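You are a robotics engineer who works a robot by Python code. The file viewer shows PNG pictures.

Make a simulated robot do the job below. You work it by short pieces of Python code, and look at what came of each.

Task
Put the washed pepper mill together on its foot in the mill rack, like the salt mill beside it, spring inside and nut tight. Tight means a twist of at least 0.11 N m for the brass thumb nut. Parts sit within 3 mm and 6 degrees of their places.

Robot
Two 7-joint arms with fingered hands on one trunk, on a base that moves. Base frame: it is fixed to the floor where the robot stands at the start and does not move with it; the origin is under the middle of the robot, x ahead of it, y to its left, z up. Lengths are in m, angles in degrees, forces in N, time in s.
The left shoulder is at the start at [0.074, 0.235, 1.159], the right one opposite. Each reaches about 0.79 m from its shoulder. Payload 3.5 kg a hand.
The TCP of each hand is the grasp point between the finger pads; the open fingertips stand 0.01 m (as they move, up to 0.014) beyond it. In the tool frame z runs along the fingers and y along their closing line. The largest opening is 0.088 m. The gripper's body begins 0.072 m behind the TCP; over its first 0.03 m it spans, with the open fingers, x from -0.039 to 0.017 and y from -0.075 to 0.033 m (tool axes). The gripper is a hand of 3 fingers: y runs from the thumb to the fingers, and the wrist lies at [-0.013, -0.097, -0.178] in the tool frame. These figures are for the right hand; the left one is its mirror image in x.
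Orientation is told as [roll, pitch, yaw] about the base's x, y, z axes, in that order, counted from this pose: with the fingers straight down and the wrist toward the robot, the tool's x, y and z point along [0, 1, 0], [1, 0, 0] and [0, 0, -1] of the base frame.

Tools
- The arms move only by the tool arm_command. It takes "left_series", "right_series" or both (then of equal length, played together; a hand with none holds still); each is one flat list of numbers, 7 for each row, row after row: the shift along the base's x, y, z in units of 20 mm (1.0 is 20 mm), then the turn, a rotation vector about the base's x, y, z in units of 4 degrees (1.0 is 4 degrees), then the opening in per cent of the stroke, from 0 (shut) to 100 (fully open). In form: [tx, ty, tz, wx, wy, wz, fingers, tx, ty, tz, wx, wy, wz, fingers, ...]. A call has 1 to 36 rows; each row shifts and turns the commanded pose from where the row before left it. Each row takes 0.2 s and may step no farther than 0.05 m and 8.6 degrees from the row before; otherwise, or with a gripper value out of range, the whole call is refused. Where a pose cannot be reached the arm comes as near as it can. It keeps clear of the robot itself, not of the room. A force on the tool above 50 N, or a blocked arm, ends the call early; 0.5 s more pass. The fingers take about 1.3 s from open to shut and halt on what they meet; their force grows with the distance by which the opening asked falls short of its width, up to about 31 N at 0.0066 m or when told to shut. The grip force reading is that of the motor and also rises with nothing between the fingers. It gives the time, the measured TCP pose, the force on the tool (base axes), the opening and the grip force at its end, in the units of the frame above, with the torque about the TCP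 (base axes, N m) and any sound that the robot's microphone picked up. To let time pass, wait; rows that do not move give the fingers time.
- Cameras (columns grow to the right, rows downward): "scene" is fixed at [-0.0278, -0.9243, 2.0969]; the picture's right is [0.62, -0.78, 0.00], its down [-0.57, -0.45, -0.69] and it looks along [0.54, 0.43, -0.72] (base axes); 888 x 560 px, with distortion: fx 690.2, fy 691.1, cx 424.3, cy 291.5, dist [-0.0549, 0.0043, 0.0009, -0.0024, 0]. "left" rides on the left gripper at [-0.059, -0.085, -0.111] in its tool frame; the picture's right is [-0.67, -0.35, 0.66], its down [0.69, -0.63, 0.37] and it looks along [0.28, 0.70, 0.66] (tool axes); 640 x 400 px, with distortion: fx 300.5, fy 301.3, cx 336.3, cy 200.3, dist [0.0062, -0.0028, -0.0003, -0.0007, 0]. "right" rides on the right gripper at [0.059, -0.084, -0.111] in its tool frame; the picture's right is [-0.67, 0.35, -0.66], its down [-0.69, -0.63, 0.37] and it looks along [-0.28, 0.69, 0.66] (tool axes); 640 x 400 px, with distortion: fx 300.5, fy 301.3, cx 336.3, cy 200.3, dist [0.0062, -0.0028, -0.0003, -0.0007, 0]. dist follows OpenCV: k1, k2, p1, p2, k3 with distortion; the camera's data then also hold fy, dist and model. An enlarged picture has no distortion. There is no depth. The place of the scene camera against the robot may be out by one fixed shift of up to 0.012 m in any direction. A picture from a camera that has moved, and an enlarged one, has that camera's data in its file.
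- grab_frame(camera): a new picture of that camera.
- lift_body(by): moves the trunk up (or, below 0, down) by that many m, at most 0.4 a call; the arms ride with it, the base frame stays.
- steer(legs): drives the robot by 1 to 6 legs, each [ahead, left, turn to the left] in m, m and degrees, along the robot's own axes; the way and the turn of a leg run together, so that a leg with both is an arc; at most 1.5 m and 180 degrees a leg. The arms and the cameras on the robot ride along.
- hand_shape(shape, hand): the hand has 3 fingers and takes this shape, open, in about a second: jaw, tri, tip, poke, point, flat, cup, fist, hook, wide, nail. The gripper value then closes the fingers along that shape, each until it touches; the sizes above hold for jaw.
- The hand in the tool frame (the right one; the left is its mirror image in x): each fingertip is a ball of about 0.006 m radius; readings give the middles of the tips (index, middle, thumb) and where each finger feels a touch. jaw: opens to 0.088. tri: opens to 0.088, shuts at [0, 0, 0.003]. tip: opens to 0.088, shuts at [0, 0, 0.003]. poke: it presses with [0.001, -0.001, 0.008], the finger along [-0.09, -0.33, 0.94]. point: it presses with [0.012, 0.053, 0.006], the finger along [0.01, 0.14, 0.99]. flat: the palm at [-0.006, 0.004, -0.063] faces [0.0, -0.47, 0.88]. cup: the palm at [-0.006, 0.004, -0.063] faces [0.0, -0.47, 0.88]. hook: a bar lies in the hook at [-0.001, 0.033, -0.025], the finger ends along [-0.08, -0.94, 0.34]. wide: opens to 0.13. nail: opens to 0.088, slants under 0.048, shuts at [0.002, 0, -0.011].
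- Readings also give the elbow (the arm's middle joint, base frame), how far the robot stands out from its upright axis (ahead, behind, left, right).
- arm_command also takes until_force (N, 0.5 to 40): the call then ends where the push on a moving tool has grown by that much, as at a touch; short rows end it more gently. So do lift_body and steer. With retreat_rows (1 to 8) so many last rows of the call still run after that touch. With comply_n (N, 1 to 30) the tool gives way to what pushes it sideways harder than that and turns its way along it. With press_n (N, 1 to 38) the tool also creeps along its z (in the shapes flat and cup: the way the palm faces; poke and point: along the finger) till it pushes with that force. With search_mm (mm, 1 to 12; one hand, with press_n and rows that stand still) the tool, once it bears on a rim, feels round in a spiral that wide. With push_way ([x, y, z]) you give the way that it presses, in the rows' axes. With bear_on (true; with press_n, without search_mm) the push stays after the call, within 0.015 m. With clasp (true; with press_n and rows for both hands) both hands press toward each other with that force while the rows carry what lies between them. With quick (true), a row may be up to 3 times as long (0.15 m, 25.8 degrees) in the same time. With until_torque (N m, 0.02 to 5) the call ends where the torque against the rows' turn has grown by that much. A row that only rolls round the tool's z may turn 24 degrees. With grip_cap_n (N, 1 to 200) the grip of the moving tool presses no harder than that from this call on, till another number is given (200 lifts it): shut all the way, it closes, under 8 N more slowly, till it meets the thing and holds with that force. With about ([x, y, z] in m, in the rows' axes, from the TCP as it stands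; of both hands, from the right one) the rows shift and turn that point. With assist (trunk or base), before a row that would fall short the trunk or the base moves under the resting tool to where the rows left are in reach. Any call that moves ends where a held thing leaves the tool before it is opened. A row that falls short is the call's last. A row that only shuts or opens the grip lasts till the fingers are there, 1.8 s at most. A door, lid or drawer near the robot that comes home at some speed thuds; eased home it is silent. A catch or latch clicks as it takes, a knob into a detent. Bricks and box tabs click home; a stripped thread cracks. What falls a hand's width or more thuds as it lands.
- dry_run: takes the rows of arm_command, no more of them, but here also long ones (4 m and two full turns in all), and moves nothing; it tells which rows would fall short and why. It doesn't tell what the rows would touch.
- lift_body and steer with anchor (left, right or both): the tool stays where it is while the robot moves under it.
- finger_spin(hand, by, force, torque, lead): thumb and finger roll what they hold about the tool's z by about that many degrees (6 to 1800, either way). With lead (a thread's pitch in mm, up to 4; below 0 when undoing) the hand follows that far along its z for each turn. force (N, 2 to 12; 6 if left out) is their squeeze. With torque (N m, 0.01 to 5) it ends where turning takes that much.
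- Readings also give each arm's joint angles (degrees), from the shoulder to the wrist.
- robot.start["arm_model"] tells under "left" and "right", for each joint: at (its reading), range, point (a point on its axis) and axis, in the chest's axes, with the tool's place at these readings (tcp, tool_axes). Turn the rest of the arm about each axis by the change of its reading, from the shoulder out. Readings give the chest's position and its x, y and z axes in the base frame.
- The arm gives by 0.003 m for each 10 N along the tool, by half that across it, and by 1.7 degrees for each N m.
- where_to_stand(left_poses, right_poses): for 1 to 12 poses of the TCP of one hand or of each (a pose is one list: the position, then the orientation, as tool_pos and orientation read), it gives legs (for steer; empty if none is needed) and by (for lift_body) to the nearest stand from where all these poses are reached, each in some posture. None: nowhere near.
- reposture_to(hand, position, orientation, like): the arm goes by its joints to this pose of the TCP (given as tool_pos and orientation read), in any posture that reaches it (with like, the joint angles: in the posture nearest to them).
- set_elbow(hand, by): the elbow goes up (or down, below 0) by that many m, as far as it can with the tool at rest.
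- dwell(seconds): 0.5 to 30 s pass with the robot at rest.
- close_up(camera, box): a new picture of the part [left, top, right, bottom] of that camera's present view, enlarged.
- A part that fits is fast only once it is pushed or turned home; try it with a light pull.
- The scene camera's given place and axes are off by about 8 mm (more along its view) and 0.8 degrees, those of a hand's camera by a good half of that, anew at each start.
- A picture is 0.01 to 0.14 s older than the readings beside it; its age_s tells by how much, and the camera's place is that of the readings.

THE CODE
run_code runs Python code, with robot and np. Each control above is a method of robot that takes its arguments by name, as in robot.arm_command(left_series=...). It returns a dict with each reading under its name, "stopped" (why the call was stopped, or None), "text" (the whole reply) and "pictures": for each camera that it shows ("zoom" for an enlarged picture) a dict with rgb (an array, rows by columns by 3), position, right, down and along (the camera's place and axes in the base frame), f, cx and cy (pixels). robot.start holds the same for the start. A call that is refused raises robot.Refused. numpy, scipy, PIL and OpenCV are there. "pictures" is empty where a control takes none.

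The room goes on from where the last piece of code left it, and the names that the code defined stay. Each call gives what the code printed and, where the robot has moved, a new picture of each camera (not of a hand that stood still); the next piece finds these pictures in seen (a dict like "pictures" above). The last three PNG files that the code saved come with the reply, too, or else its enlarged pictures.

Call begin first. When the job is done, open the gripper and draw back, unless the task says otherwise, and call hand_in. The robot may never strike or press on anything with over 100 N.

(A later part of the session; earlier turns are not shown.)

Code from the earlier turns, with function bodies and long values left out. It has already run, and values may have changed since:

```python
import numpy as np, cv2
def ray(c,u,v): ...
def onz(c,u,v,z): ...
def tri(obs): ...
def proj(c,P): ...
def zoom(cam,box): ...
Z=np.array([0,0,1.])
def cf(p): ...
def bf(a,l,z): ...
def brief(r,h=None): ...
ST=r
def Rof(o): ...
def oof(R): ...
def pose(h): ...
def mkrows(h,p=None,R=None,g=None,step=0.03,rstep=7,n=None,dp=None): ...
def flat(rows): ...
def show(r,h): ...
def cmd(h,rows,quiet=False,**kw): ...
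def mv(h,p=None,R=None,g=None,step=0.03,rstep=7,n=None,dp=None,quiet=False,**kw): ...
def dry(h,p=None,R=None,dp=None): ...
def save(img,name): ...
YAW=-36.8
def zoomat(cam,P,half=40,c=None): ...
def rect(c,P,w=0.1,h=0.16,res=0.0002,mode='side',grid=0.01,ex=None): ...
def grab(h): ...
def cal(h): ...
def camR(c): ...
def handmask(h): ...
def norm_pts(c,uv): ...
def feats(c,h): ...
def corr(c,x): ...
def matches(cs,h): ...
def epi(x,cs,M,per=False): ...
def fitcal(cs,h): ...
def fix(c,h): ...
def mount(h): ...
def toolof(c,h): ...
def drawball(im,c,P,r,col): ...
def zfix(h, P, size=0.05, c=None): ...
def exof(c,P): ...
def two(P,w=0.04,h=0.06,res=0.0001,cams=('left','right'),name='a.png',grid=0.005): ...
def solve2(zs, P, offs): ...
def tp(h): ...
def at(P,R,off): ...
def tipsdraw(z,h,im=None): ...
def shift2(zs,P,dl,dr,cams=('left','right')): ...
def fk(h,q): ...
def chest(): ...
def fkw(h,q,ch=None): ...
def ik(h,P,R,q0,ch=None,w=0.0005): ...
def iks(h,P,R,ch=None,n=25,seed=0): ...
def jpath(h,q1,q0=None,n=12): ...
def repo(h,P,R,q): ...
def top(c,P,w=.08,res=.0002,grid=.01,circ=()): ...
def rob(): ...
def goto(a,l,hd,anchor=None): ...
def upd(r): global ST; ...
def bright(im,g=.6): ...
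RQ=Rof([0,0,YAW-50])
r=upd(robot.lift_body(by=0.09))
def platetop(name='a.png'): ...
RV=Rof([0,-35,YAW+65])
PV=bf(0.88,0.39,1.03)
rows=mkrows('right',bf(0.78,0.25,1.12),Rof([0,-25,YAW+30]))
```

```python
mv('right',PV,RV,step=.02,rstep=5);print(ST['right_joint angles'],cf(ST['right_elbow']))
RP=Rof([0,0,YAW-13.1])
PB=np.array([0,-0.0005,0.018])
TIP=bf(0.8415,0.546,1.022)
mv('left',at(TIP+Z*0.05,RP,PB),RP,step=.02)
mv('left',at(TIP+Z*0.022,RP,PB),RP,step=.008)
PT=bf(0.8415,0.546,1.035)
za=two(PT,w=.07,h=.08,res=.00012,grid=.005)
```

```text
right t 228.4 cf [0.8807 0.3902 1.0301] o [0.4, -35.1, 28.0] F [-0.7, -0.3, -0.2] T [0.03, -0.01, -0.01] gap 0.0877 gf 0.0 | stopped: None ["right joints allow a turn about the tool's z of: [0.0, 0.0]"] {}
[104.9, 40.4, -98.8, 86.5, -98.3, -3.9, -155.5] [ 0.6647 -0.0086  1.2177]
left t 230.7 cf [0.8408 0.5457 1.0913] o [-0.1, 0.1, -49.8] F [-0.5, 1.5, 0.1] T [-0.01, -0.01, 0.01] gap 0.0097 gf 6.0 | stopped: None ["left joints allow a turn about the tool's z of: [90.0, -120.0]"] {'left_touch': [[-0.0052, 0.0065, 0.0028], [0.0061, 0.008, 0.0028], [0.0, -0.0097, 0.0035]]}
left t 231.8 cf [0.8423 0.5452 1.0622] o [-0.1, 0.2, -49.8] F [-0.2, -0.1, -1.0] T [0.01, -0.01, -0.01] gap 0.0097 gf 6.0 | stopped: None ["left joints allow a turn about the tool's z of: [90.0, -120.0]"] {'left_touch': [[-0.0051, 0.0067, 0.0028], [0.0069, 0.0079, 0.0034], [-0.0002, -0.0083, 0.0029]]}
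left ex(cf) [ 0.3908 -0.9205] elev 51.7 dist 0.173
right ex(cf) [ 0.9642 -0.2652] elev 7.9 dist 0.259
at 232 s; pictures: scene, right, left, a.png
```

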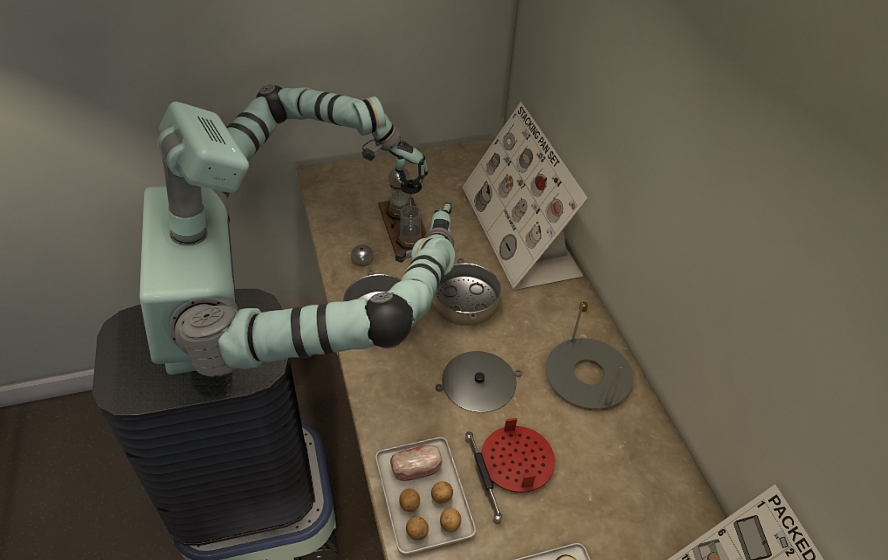

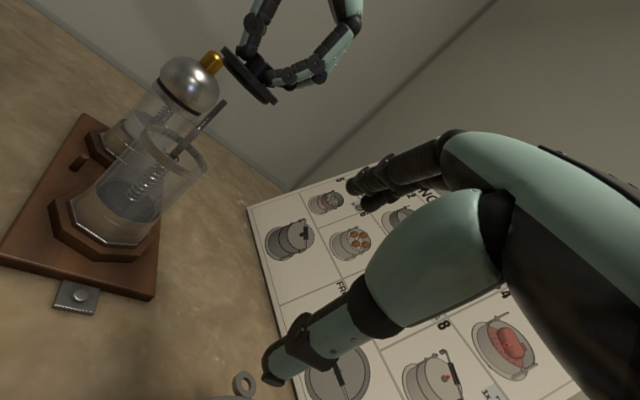

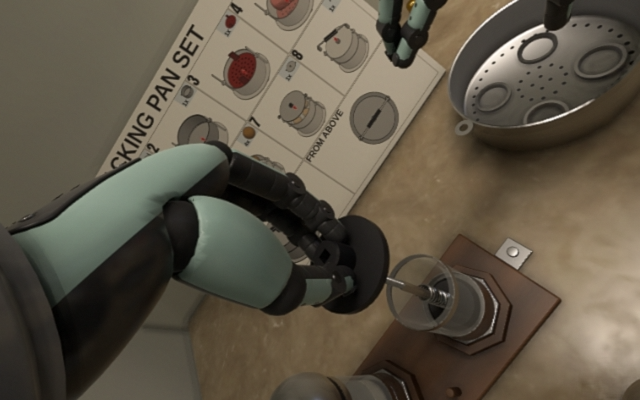

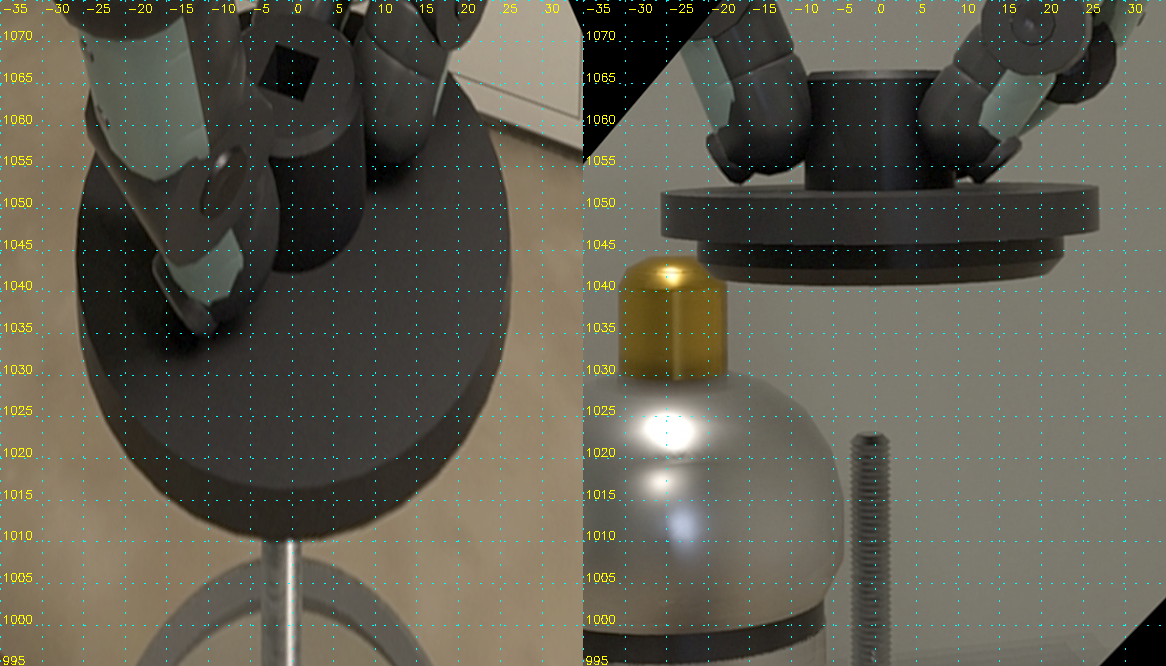

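```python
d=shift2(za,PT,-1.4,-1.15)
mv('left',dp=d-Z*0.016,step=.003)
PT=bf(0.8415,0.546,1.02)
za=two(PT,w=.06,h=.08,res=.0001,grid=.005)
```

```text
shift cf mm [-0.8767  1.1487  0.    ]
left t 233.3 cf [0.8409 0.5459 1.0455] o [-0.1, 0.1, -49.8] F [0.1, 0.1, 0.6] T [0.01, 0.02, -0.03] gap 0.0101 gf 5.4 | stopped: None ["left joints allow a turn about the tool's z of: [100.0, -120.0]"] {'left_touch': [[-0.0047, 0.0075, 0.0036], [0.0067, 0.0085, 0.0035], [0.0004, -0.0091, 0.0033]]}
left ex(cf) [ 0.389  -0.9212] elev 51.1 dist 0.172
right ex(cf) [ 0.964  -0.2657] elev 11.2 dist 0.261
at 233 s; pictures: scene, left, a.png
```

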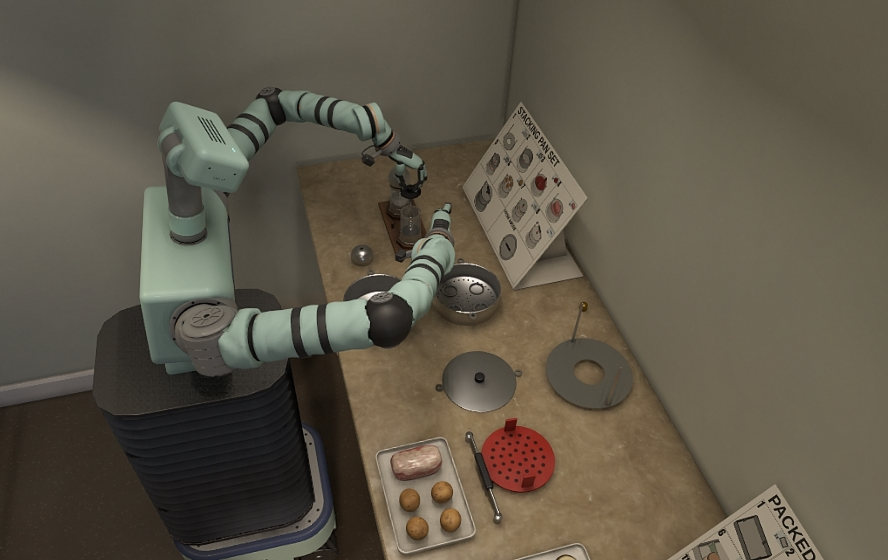

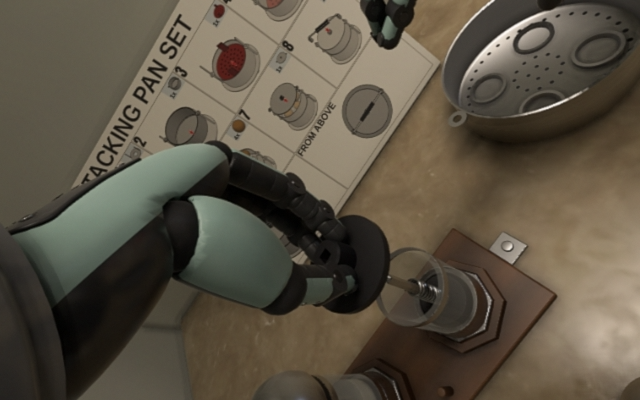

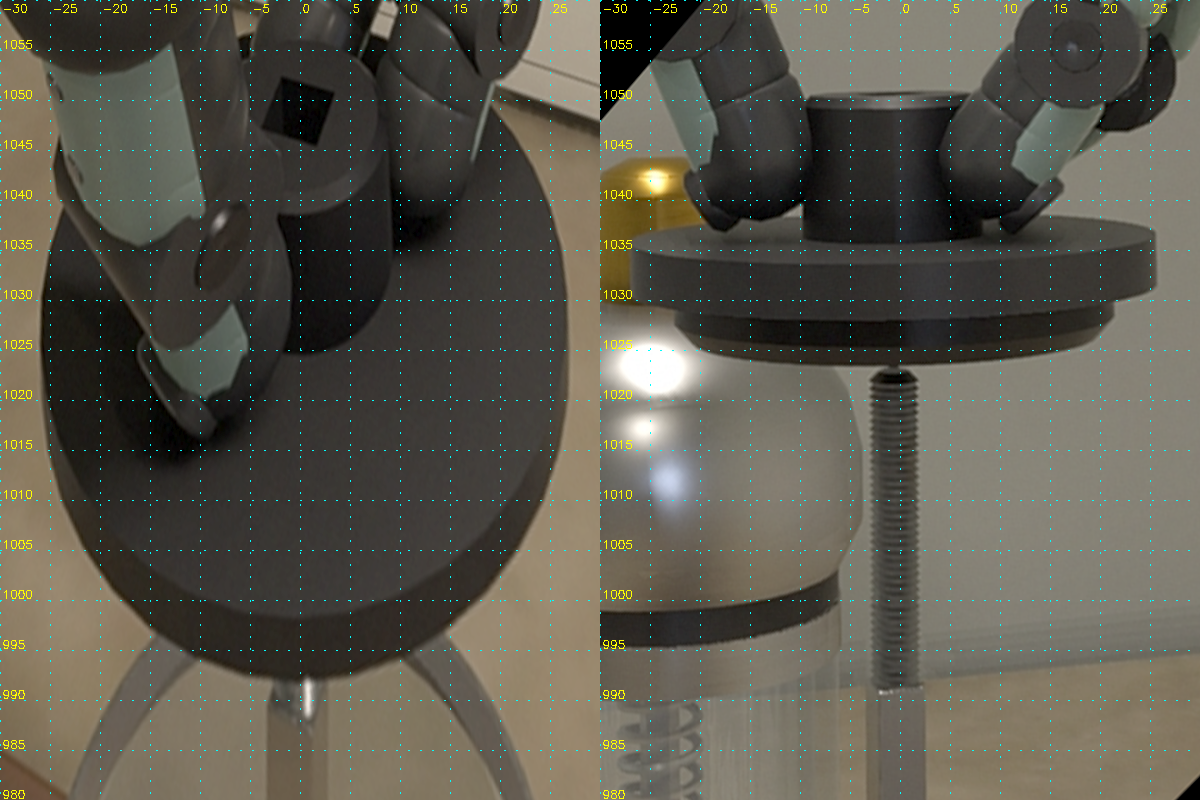

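```python
d=shift2(za,PT,-0.9,-0.05)
mv('left',dp=d,n=1)
mv('left',dp=-Z*0.014,step=.001,until_force=2.5)
PT=bf(0.8415,0.546,1.01)
za=two(PT,w=.06,h=.08,res=.0001,grid=.005)
```

```text
shift cf mm [0.2461 1.0808 0.    ]
left t 233.8 cf [0.8416 0.5476 1.0471] o [-0.1, 0.1, -49.8] F [0.2, -0.5, 0.3] T [0.01, -0.01, 0.03] gap 0.0109 gf 5.2 | stopped: None ["left joints allow a turn about the tool's z of: [100.0, -120.0]"] {'left_touch': [[-0.0046, 0.0069, 0.0021], [0.0054, 0.0083, 0.0034], [-0.0006, -0.0082, 0.0033]]}
left t 237.1 cf [0.8418 0.5472 1.032 ] o [-0.1, 0.1, -49.8] F [0.0, -0.4, -0.3] T [-0.05, -0.02, 0.05] gap 0.011 gf 5.5 | stopped: None ["left joints allow a turn about the tool's z of: [100.0, -80.0]"] {'left_touch': [[-0.0049, 0.0075, 0.002], [0.0064, 0.0079, 0.0031], [-0.0002, -0.0079, 0.0032]]}
left ex(cf) [ 0.3764 -0.9265] elev 50.7 dist 0.169
right ex(cf) [ 0.9641 -0.2655] elev 13.3 dist 0.263
at 237 s; pictures: scene, left, a.png
```

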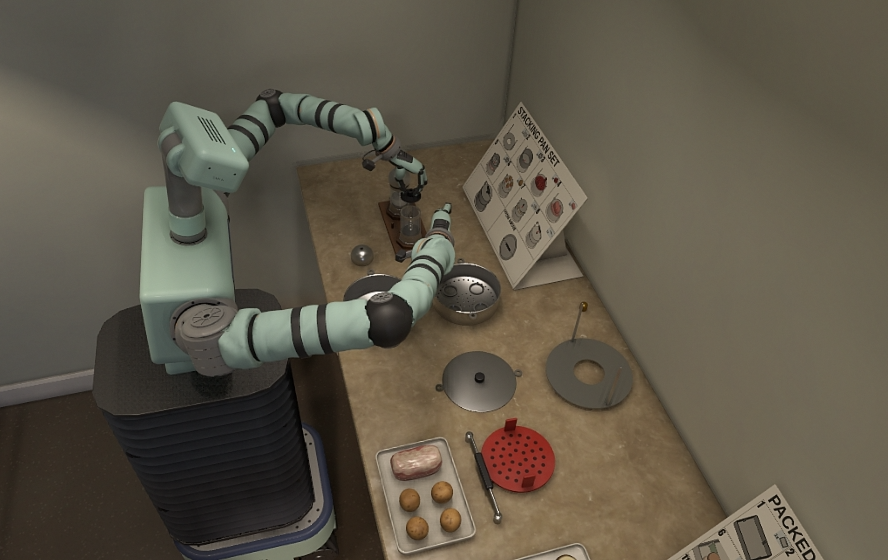

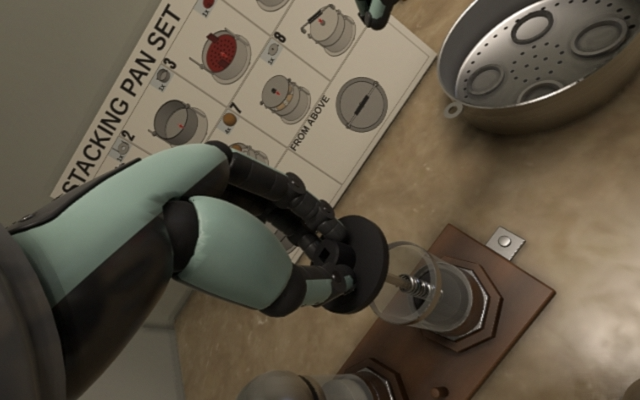

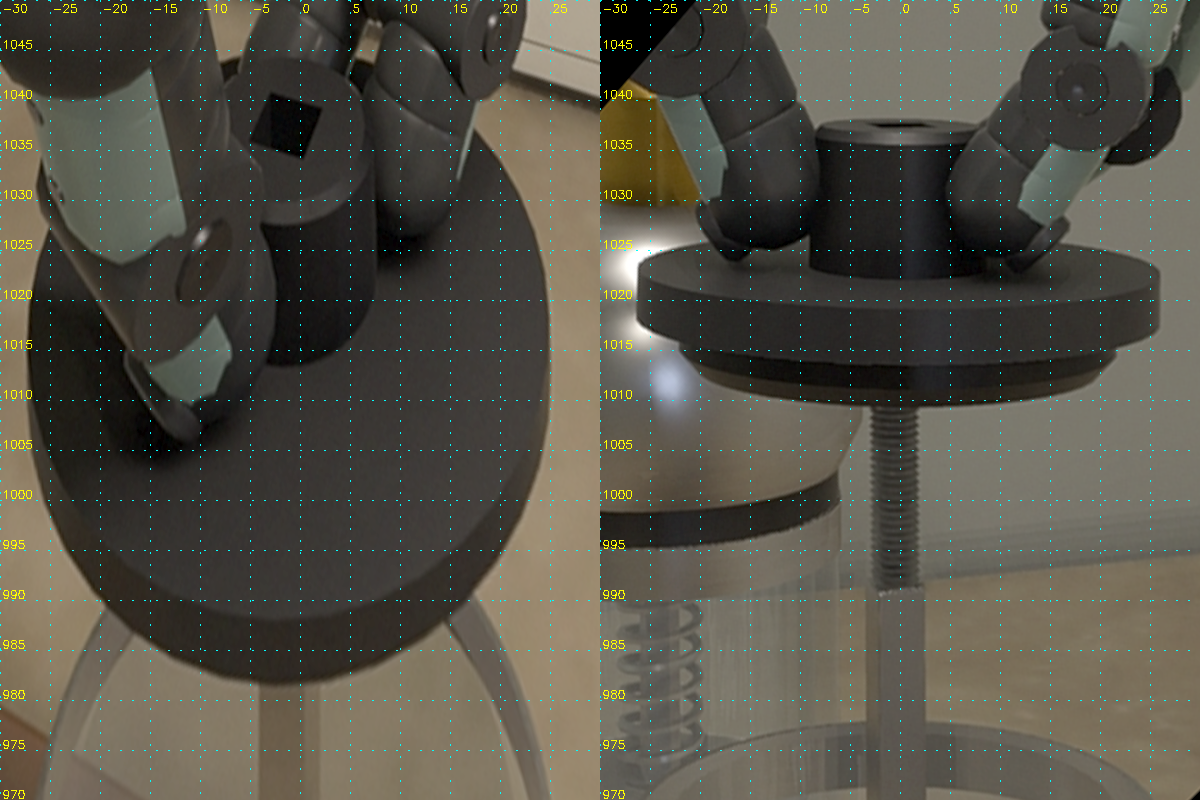

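```python
mv('left',dp=-Z*0.018,step=.002,until_force=2.5)
mv('left',dp=-Z*0.014,step=.001,until_force=2.5)
PT=bf(0.8415,0.546,0.99)
za=two(PT,w=.06,h=.08,res=.0001,grid=.005)
```

```text
left t 239.5 cf [0.8413 0.5473 1.0139] o [-0.1, 0.1, -49.8] F [-1.4, -0.4, 0.0] T [0.04, 0.02, 0.03] gap 0.011 gf 5.6 | stopped: None ["left joints allow a turn about the tool's z of: [100.0, -80.0]"] {'left_touch': [[-0.0049, 0.0067, 0.003], [0.0055, 0.0083, 0.0036], [0.0001, -0.0076, 0.003]]}
left t 243.0 cf [0.8418 0.5462 1.0006] o [-0.1, 0.1, -49.8] F [-0.5, -0.4, -0.1] T [-0.04, -0.04, 0.01] gap 0.011 gf 5.6 | stopped: None ["left joints allow a turn about the tool's z of: [110.0, -80.0]"] {'left_touch': [[-0.0053, 0.0078, 0.0034], [0.0066, 0.009, 0.0027], [0.0, -0.0078, 0.003]]}
left ex(cf) [ 0.3707 -0.9287] elev 47.9 dist 0.16
right ex(cf) [ 0.9639 -0.2663] elev 17.5 dist 0.269
at 243 s; pictures: scene, left, a.png
```

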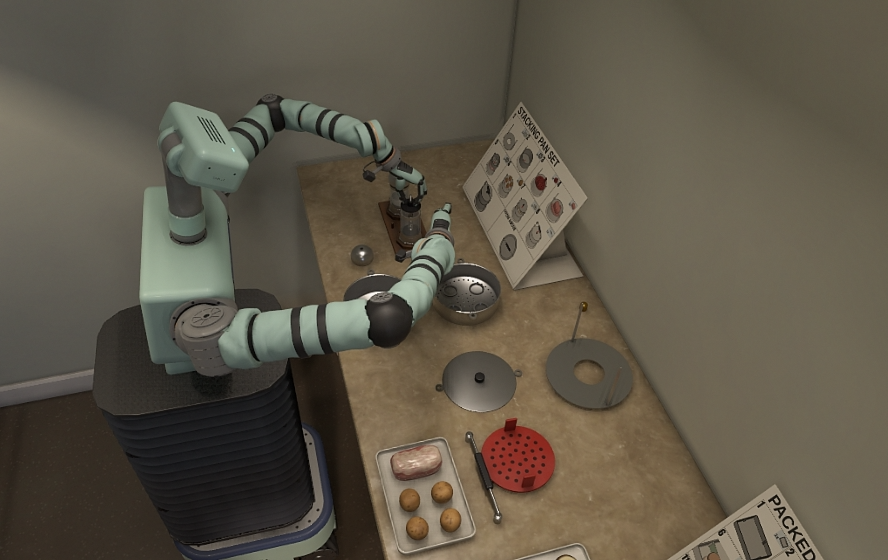

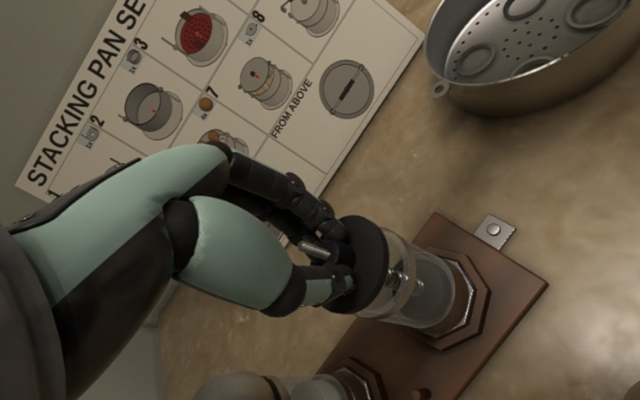

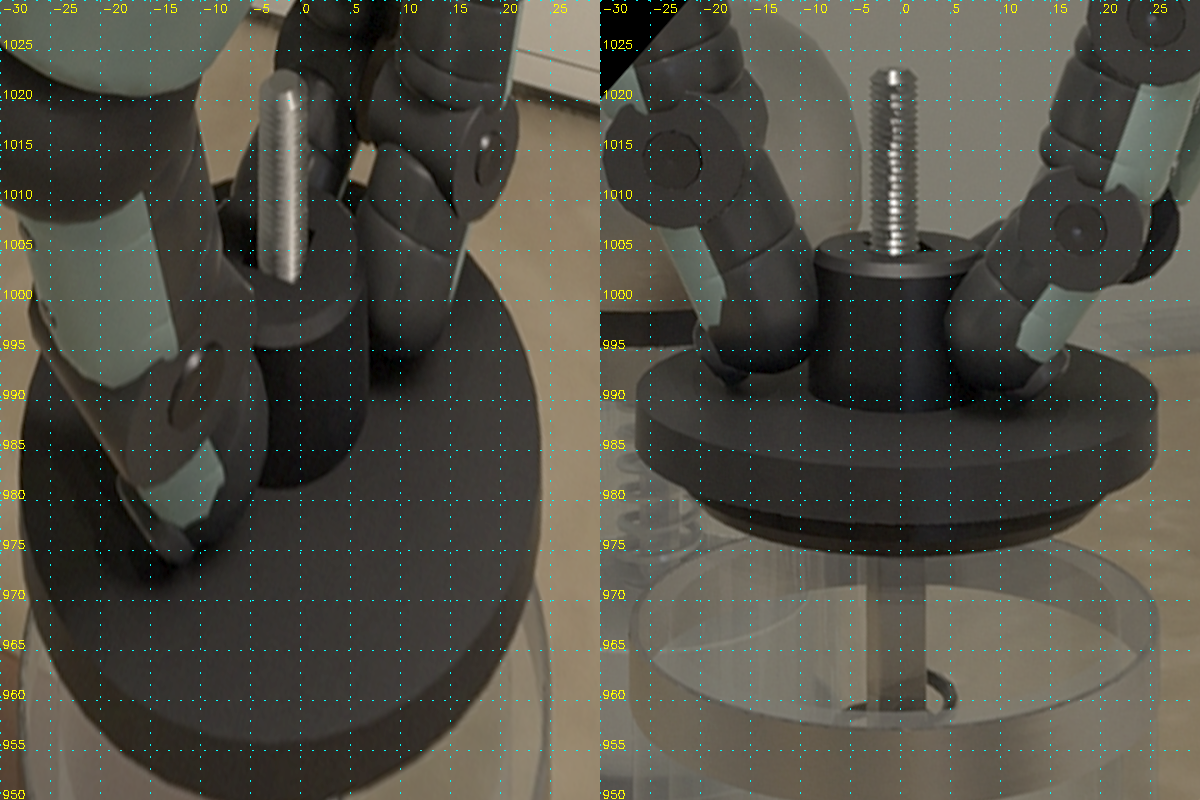

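```python
mv('left',dp=-Z*0.022,step=.001,until_force=3)
PT=bf(0.8415,0.546,0.98)
za=two(PT,w=.06,h=.08,res=.0001,grid=.005)
```

```text
left t 247.6 cf [0.8429 0.5472 0.9836] o [-0.1, 0.1, -49.8] F [-0.9, 0.1, 2.7] T [0.02, -0.02, -0.01] gap 0.01 gf 6.9 | stopped: stopped in row 20 (left hand): the force on the tool changed by as much as was asked; the commanded pose now lies on the row's line, as far along as the tool got ["left joints allow a turn about the tool's z of: [110.0, -80.0]", "stopped in row 20 (left hand): the force on the tool changed by as much as was asked; the commanded pose now lies on the row's line, as far along as the tool got"] {'left_touch': [[-0.0045, 0.0076, 0.0036], [0.0062, 0.0084, 0.0032], [0.0011, -0.0076, 0.0032]]}
left ex(cf) [ 0.3828 -0.9238] elev 45.5 dist 0.156
right ex(cf) [ 0.9637 -0.267 ] elev 19.5 dist 0.272
at 248 s; pictures: scene, left, a.png
```

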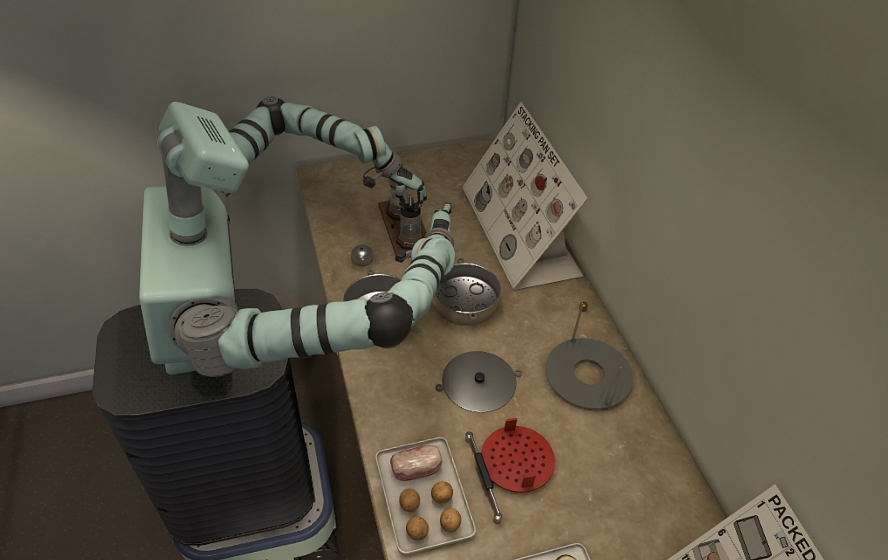

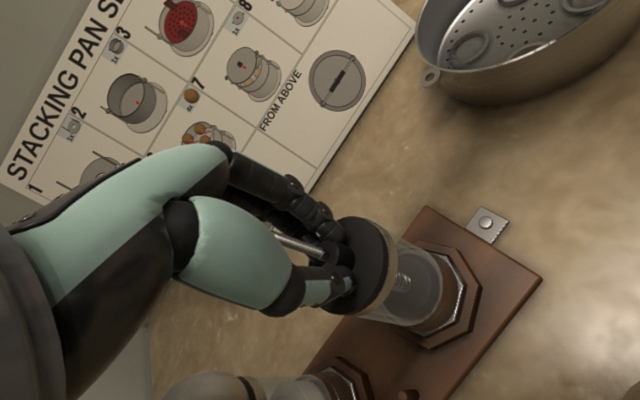

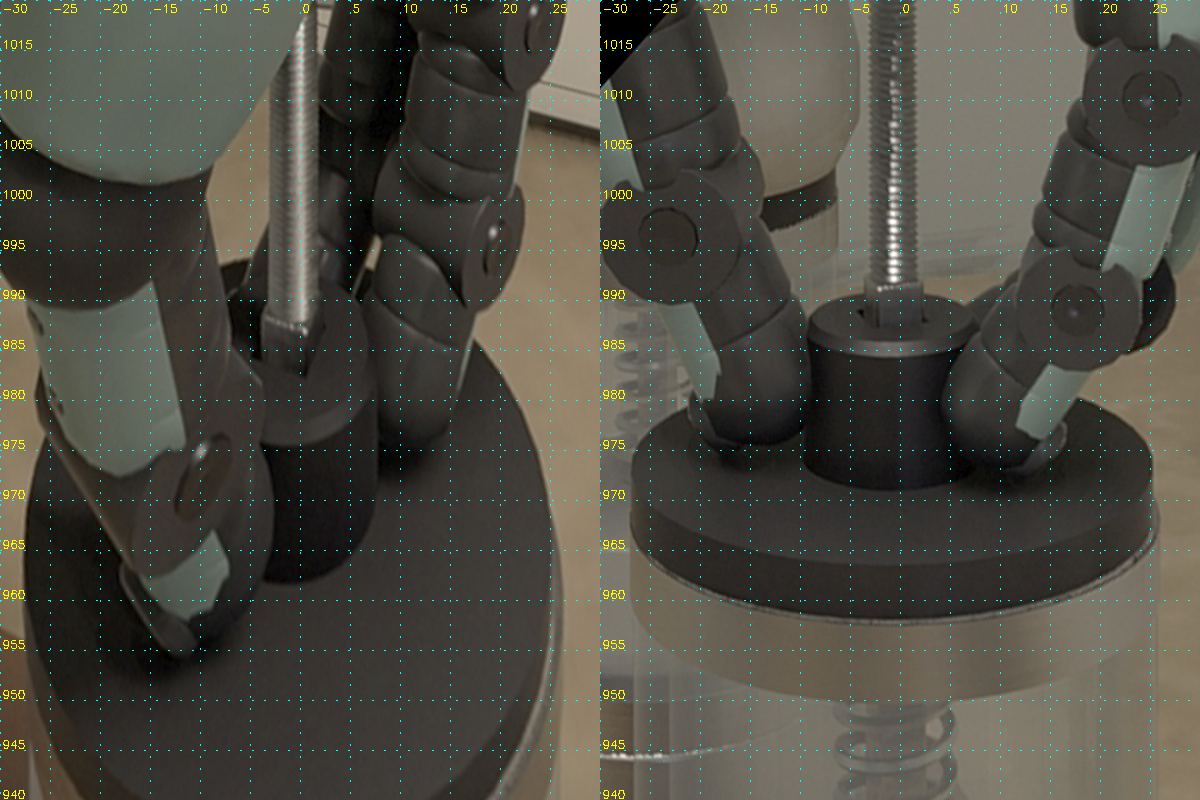

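```python
mv('left',dp=Z*0.0008,n=1)
cmd('left',[[0,0,0,0,0,0,42]]*2)
mv('left',dp=Z*0.075,step=.01,until_force=4)
PT=bf(0.8415,0.546,0.97)
za=two(PT,w=.08,h=.14,res=.0002,grid=.01)
mv('left',bf(0.72,0.53,1.07),RP,g=100,step=.02)
DM=bf(0.7055,0.515,0.885)
print(ST['left_joint angles'])
dry('left',bf(0.7055,0.515,0.876),RP)
zd1=zfix('left',DM,.1)
save(zd1['rgb'],'b.png')
```

```text
left t 248.2 cf [0.8429 0.5474 0.9837] o [-0.1, 0.1, -49.8] F [-0.3, -0.4, 0.9] T [0.01, -0.02, -0.01] gap 0.0102 gf 6.0 | stopped: None ["left joints allow a turn about the tool's z of: [110.0, -80.0]"] {'left_touch': [[-0.0045, 0.0072, 0.0025], [0.0063, 0.0078, 0.0044], [0.0007, -0.0087, 0.0032]]}
left t 249.8 cf [0.8428 0.5475 0.9837] o [-0.1, 0.1, -49.8] F [0.7, -0.1, -0.5] T [0.01, 0.02, 0.01] gap 0.0351 gf 0.2 | stopped: None ["left joints allow a turn about the tool's z of: [110.0, -80.0]"] {'left_mean force': [0.09, -0.14, 0.08]}
left t 253.3 cf [0.8405 0.546  1.0589] o [-0.1, 0.1, -49.8] F [0.1, 0.0, 0.2] T [-0.02, 0.0, 0.02] gap 0.0351 gf 0.1 | stopped: None ["left joints allow a turn about the tool's z of: [90.0, -120.0]"] {}
left ex(cf) [ 0.3795 -0.9252] elev 61.5 dist 0.225
right ex(cf) [ 0.964 -0.266] elev 21.4 dist 0.275
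left t 255.0 cf [0.7199 0.5319 1.0709] o [0.0, -0.4, -49.9] F [-0.6, -0.1, -0.7] T [0.01, 0.04, 0.02] gap 0.0809 gf 0.1 | stopped: None ["left joints allow a turn about the tool's z of: [90.0, -60.0]"] {}
[74.7, 94.4, -45.9, 135.7, 104.7, -82.3, 77.1]
every row is in reach
left fingertips at the last pose, as now bent (base frame): [[0.899, -0.054, 0.873], [0.912, -0.045, 0.872], [0.841, 0.027, 0.874]]
at 255 s; pictures: scene, left, a.png, b.png
```

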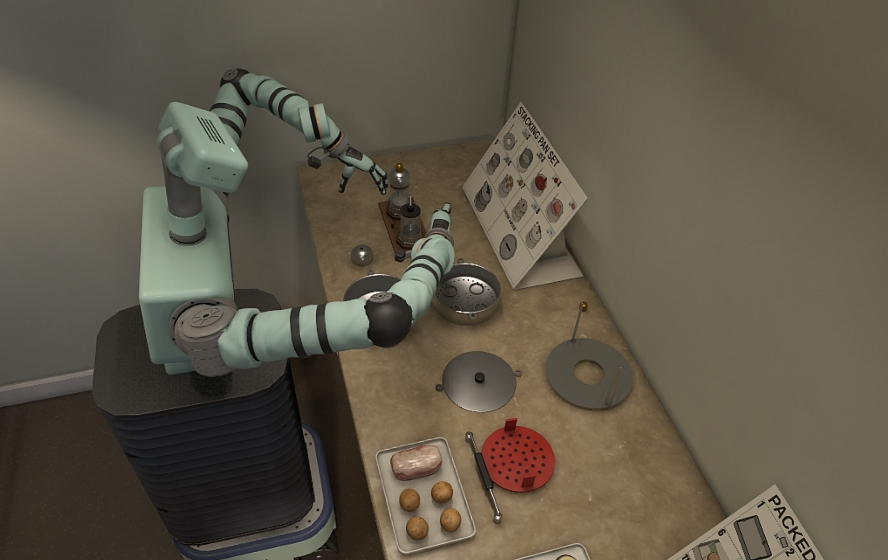

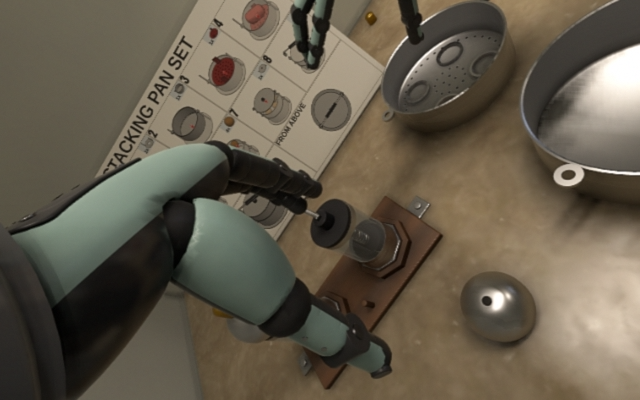

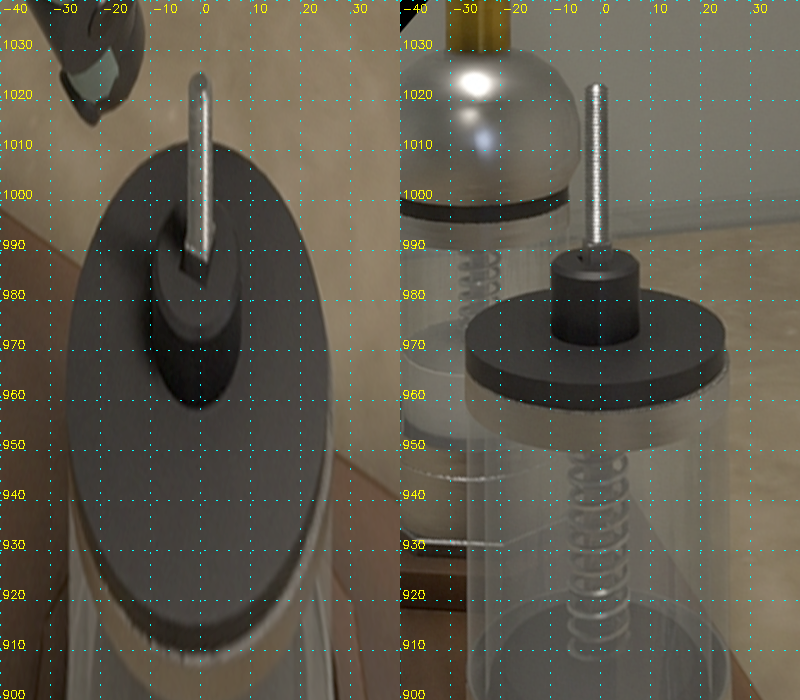

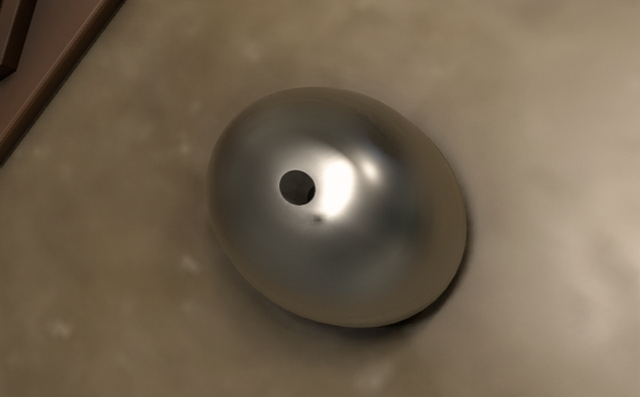

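```python
mv('left',bf(0.7055,0.515,0.935),RP,step=.02)
print(ST['left_joint angles'],ST['left_fingertips'])
zd2=zfix('left',DM,.1)
DT=bf(0.7055,0.515,0.899)
save(np.hstack([top(z,DT,w=.09,res=.00018,circ=[.004]) for z in(zd1,zd2)]),'a.png')
cr=grab('right');print(proj(fix(cr,'right'),DT))
zs=zoom('scene',[325,205,415,285]);save(bright(zs['rgb'],.8),'b.png')
```

```text
left t 259.3 cf [0.7049 0.5146 0.9362] o [0.2, 0.1, -49.8] F [-0.1, -0.1, -0.8] T [0.0, 0.02, -0.02] gap 0.0809 gf 0.1 | stopped: None ["left joints allow a turn about the tool's z of: [140.0, -50.0]"] {}
[56.5, 85.1, -54.5, 141.8, 71.6, -77.0, 88.5] [[-0.0071, 0.0486, 0.0031], [0.0075, 0.0505, 0.0029], [-0.0004, -0.0499, 0.0014]]
[[-184.3327  105.0407]]
at 260 s; pictures: scene, left, a.png, b.png
```

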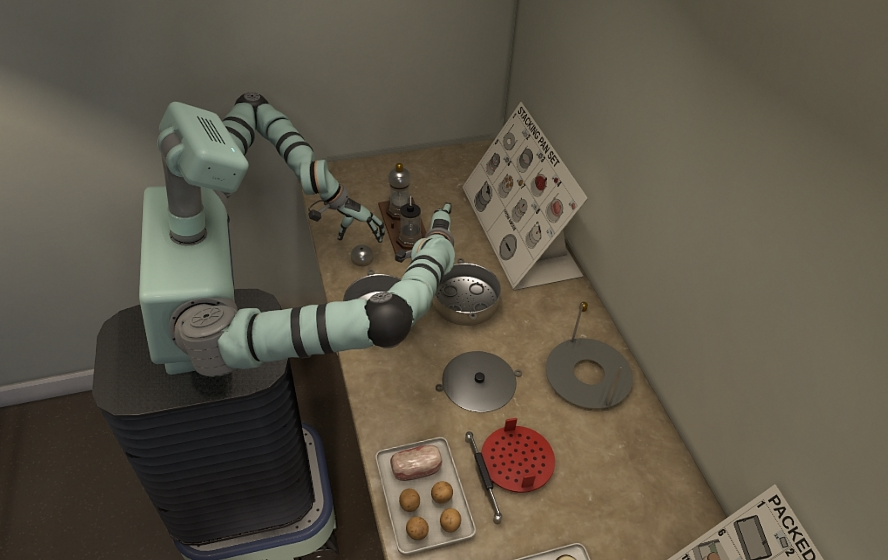

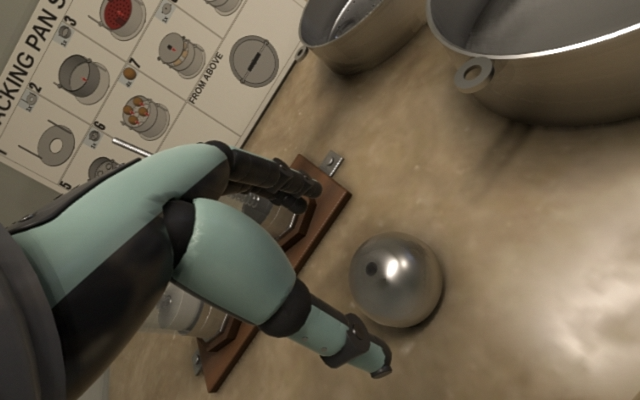

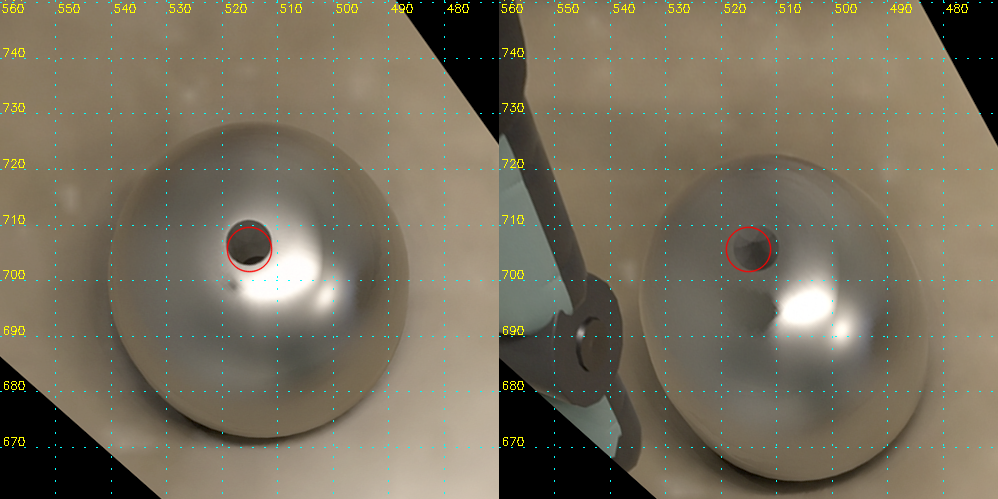

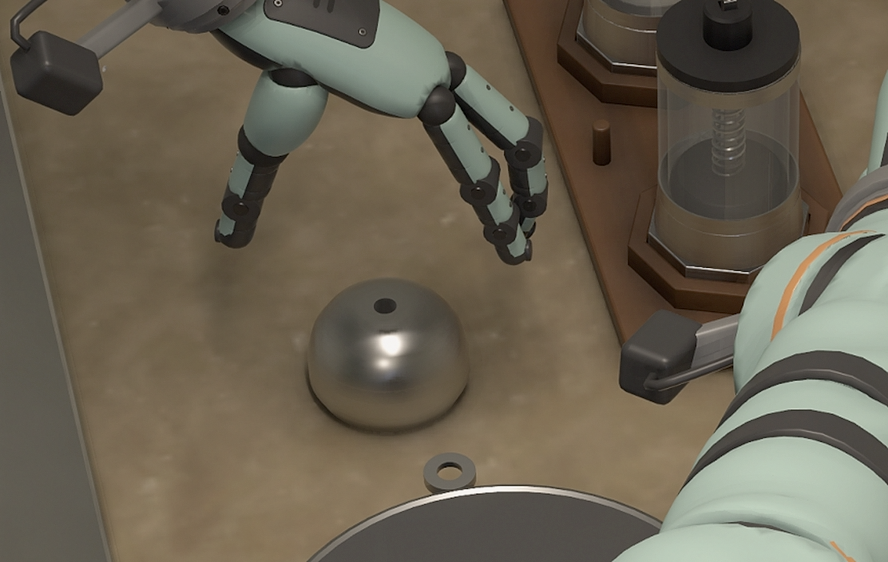

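```python
goto(rob()[0]-0.04,rob()[1],rob()[2],anchor='both')
DT=bf(0.7075,0.515,0.897)
tg=at(DT-Z*0.026,RP,[0,-0.0005,0.003])
mv('left',tg+Z*0.04,RP,step=.008,until_force=3)
zd3=zfix('left',DM,.1)
i1=top(zd3,DT,w=.09,res=.00018,circ=[.004])
save(i1,'a.png')
print(ST['left_joint angles'],ST['right_joint angles'])
```

```text
steer None [0.255 0.289 0.2  ] ['stands out: [0.656, 0.251, 0.568, 0.328]']
left t 265.2 cf [0.708  0.5139 0.9135] o [0.1, 0.1, -49.8] F [-0.6, 0.4, 0.2] T [0.03, 0.0, 0.0] gap 0.0809 gf 0.2 | stopped: None ["left joints allow a turn about the tool's z of: [150.0, -60.0]"] {}
[56.3, 78.9, -55.8, 131.8, 69.5, -74.5, 82.3] [113.8, 32.8, -116.1, 73.7, -105.9, -20.3, -126.8]
at 265 s; pictures: scene, left, a.png
```

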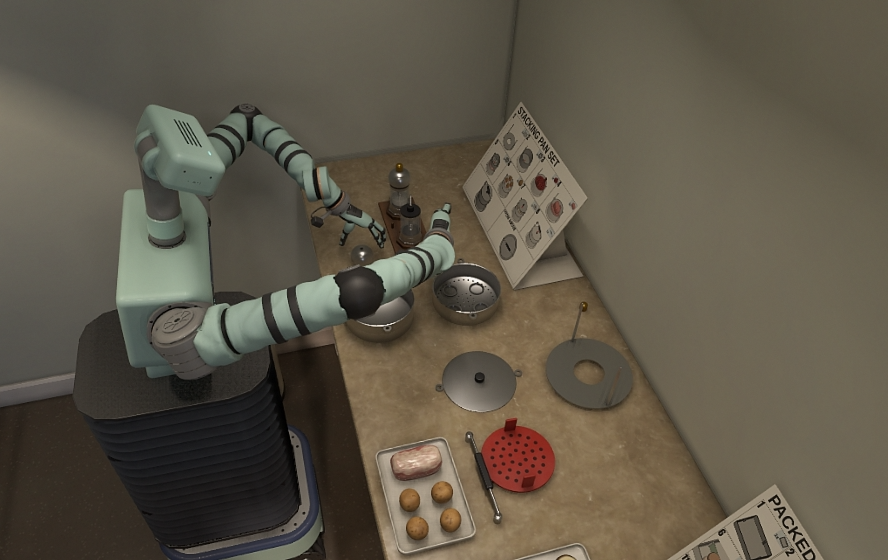

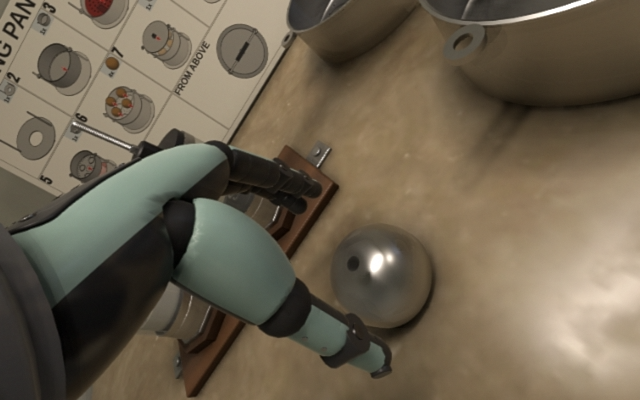

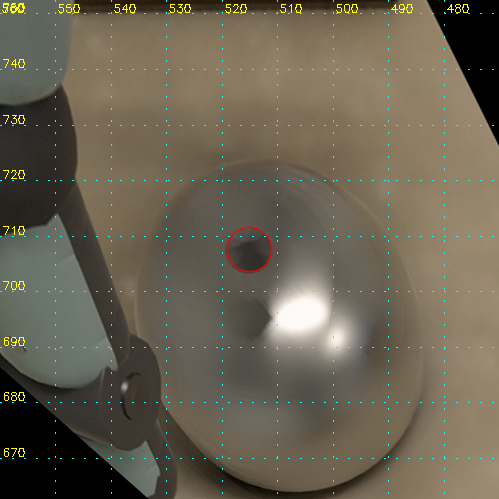

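```python
tg=at(DT-Z*0.0265,RP,[0,-0.0005,0.003])
mv('left',dp=tg-tp('left')[0],R=RP,step=.005,until_force=3)
cmd('left',[[0,0,0,0,0,0,78]],grip_cap_n=7)
print(ST['left_fingertips'])
cmd('left',[[0,0,0,0,0,0,0]]*4,grip_cap_n=7)
print(ST['left_fingertips'])
cmd('left',[[0,0,0,0,0,0,0]]*3,grip_cap_n=10)
mv('left',dp=Z*0.012,step=.003)
print(ST['left_fingertips'])
p,R=tp('left');H=p+Z*0.0235
zd3=zfix('left',H-Z*.015,.1)
save(top(zd3,H,w=.09,res=.00018,circ=[.004]),'a.png')
zs=zoom('scene',[325,205,415,285]);save(bright(zs['rgb'],.8),'b.png')
```

```text
left t 269.6 cf [0.7072 0.5141 0.8736] o [0.1, 0.1, -49.8] F [0.1, -0.4, -0.1] T [0.0, -0.01, -0.01] gap 0.0809 gf 0.2 | stopped: None ["left joints allow a turn about the tool's z of: [290.0, -60.0]"] {}
left t 270.6 cf [0.7072 0.5142 0.8736] o [0.1, 0.1, -49.8] F [0.0, -0.4, 0.3] T [-0.02, 0.02, 0.0] gap 0.067 gf 0.1 | stopped: None ["left joints allow a turn about the tool's z of: [290.0, -60.0]"] {'left_mean force': [0.1, -0.21, -0.03]}
[[-0.0067, 0.0403, 0.0028], [0.0074, 0.0408, 0.0027], [0.0, -0.0405, 0.0015]]
left t 272.0 cf [0.7072 0.5142 0.8735] o [0.2, 0.1, -49.8] F [0.5, 0.1, 0.1] T [-0.04, 0.01, 0.03] gap 0.0521 gf 6.8 | stopped: None ["left joints allow a turn about the tool's z of: [290.0, -60.0]"] {'left_mean force': [0.01, -0.01, 0.01], 'left_touch': [[-0.0064, 0.0299, 0.0027], [0.0075, 0.0289, 0.0035], [-0.0005, -0.028, 0.0017]]}
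[[-0.007, 0.0333, 0.003], [0.0079, 0.0331, 0.0029], [-0.0003, -0.0314, 0.0013]]
left t 272.7 cf [0.7071 0.5141 0.8735] o [0.1, 0.1, -49.8] F [0.3, -1.0, -0.1] T [-0.01, -0.03, 0.02] gap 0.0515 gf 9.7 | stopped: None ["left joints allow a turn about the tool's z of: [290.0, -60.0]"] {'left_mean force': [0.34, -0.06, 0.23], 'left_touch': [[-0.0064, 0.0296, 0.0031], [0.0069, 0.0295, 0.0026], [0.0008, -0.0283, 0.0018]]}
left t 274.0 cf [0.7072 0.5139 0.8841] o [0.1, 0.1, -49.8] F [0.7, 0.2, -1.1] T [-0.03, -0.03, 0.03] gap 0.0515 gf 10.4 | stopped: None ["left joints allow a turn about the tool's z of: [290.0, -60.0]"] {'left_touch': [[-0.0055, 0.0297, 0.003], [0.0069, 0.0289, 0.0038], [0.0001, -0.0286, 0.0025]]}
[[-0.0078, 0.0331, 0.0033], [0.0079, 0.0331, 0.0029], [-0.0003, -0.0314, 0.0013]]
at 274 s; pictures: scene, left, a.png, b.png
```

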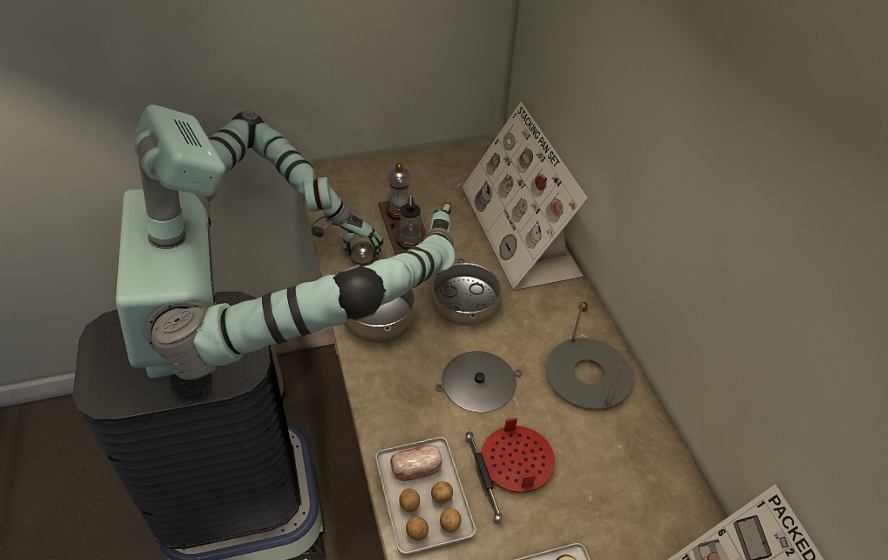

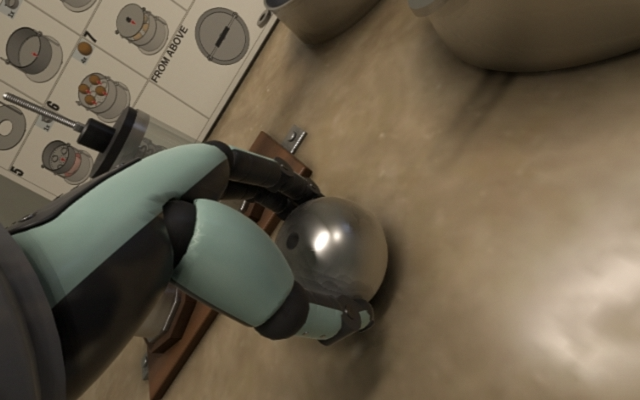

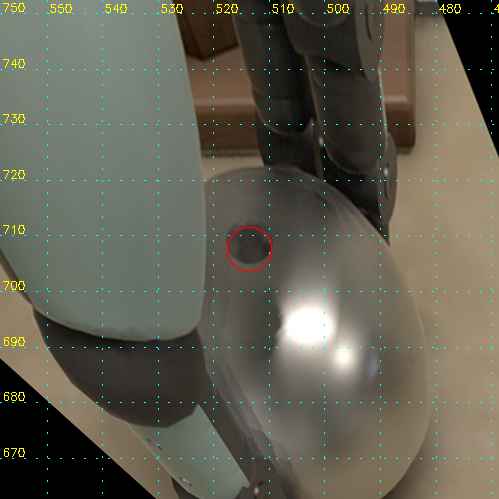

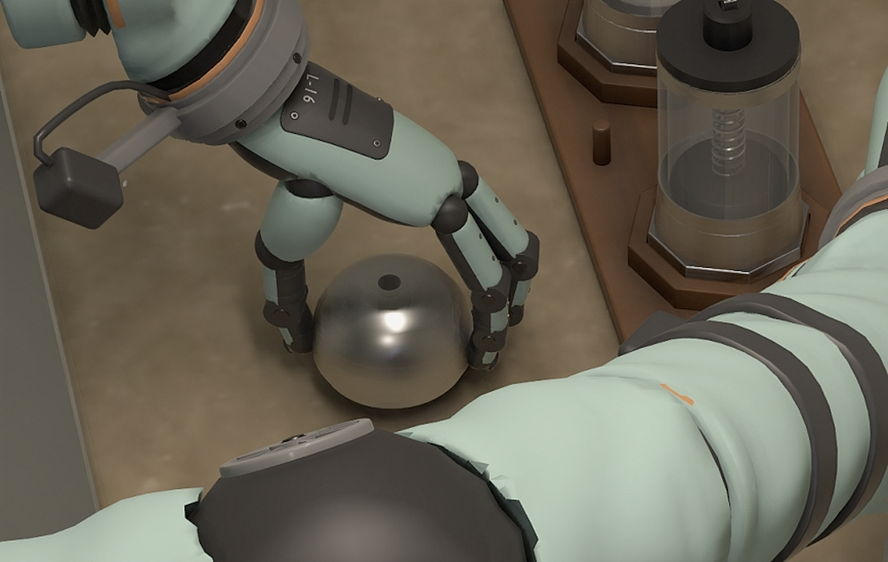

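```python
mv('left',bf(0.715,0.52,1.08),RP,step=.015)
DB=np.array([0,0.0005,0.016])
mv('left',at(TIP+Z*0.04,RP,DB),RP,step=.015)
mv('left',at(TIP+Z*0.015,RP,DB),RP,step=.008)
print(ST['left_fingertips'])
PT=bf(0.8415,0.546,1.04)
za=two(PT,w=.08,h=.10,res=.00014,grid=.005)
```

```text
left t 277.3 cf [0.7145 0.5203 1.0816] o [-0.1, -0.2, -50.4] F [0.3, -0.4, -0.9] T [-0.04, 0.0, 0.0] gap 0.0515 gf 10.2 | stopped: None ["left joints allow a turn about the tool's z of: [90.0, -110.0]"] {'left_touch': [[-0.0059, 0.0299, 0.0031], [0.0061, 0.0295, 0.003], [0.0011, -0.0275, 0.0026]]}
left t 279.6 cf [0.841  0.546  1.0755] o [-0.2, 0.1, -50.0] F [0.0, 0.0, -0.3] T [-0.01, 0.01, 0.03] gap 0.0515 gf 10.1 | stopped: None ["left joints allow a turn about the tool's z of: [90.0, -120.0]"] {'left_touch': [[-0.0058, 0.0288, 0.0034], [0.0077, 0.0293, 0.0032], [0.0011, -0.028, 0.0019]]}
left t 280.5 cf [0.8418 0.5457 1.0533] o [-0.2, 0.0, -49.5] F [-0.9, -0.5, -0.3] T [0.01, -0.01, 0.02] gap 0.0515 gf 10.0 | stopped: None ["left joints allow a turn about the tool's z of: [100.0, -120.0]"] {'left_touch': [[-0.0059, 0.0295, 0.0028], [0.007, 0.0292, 0.0039], [0.001, -0.0285, 0.0026]]}
[[-0.0078, 0.0331, 0.0033], [0.0079, 0.0331, 0.0029], [-0.0003, -0.0314, 0.0013]]
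left ex(cf) [ 0.3967 -0.9179] elev 48.7 dist 0.164
right ex(cf) [ 0.9638 -0.2668] elev 6.5 dist 0.259
at 280 s; pictures: scene, left, a.png
```

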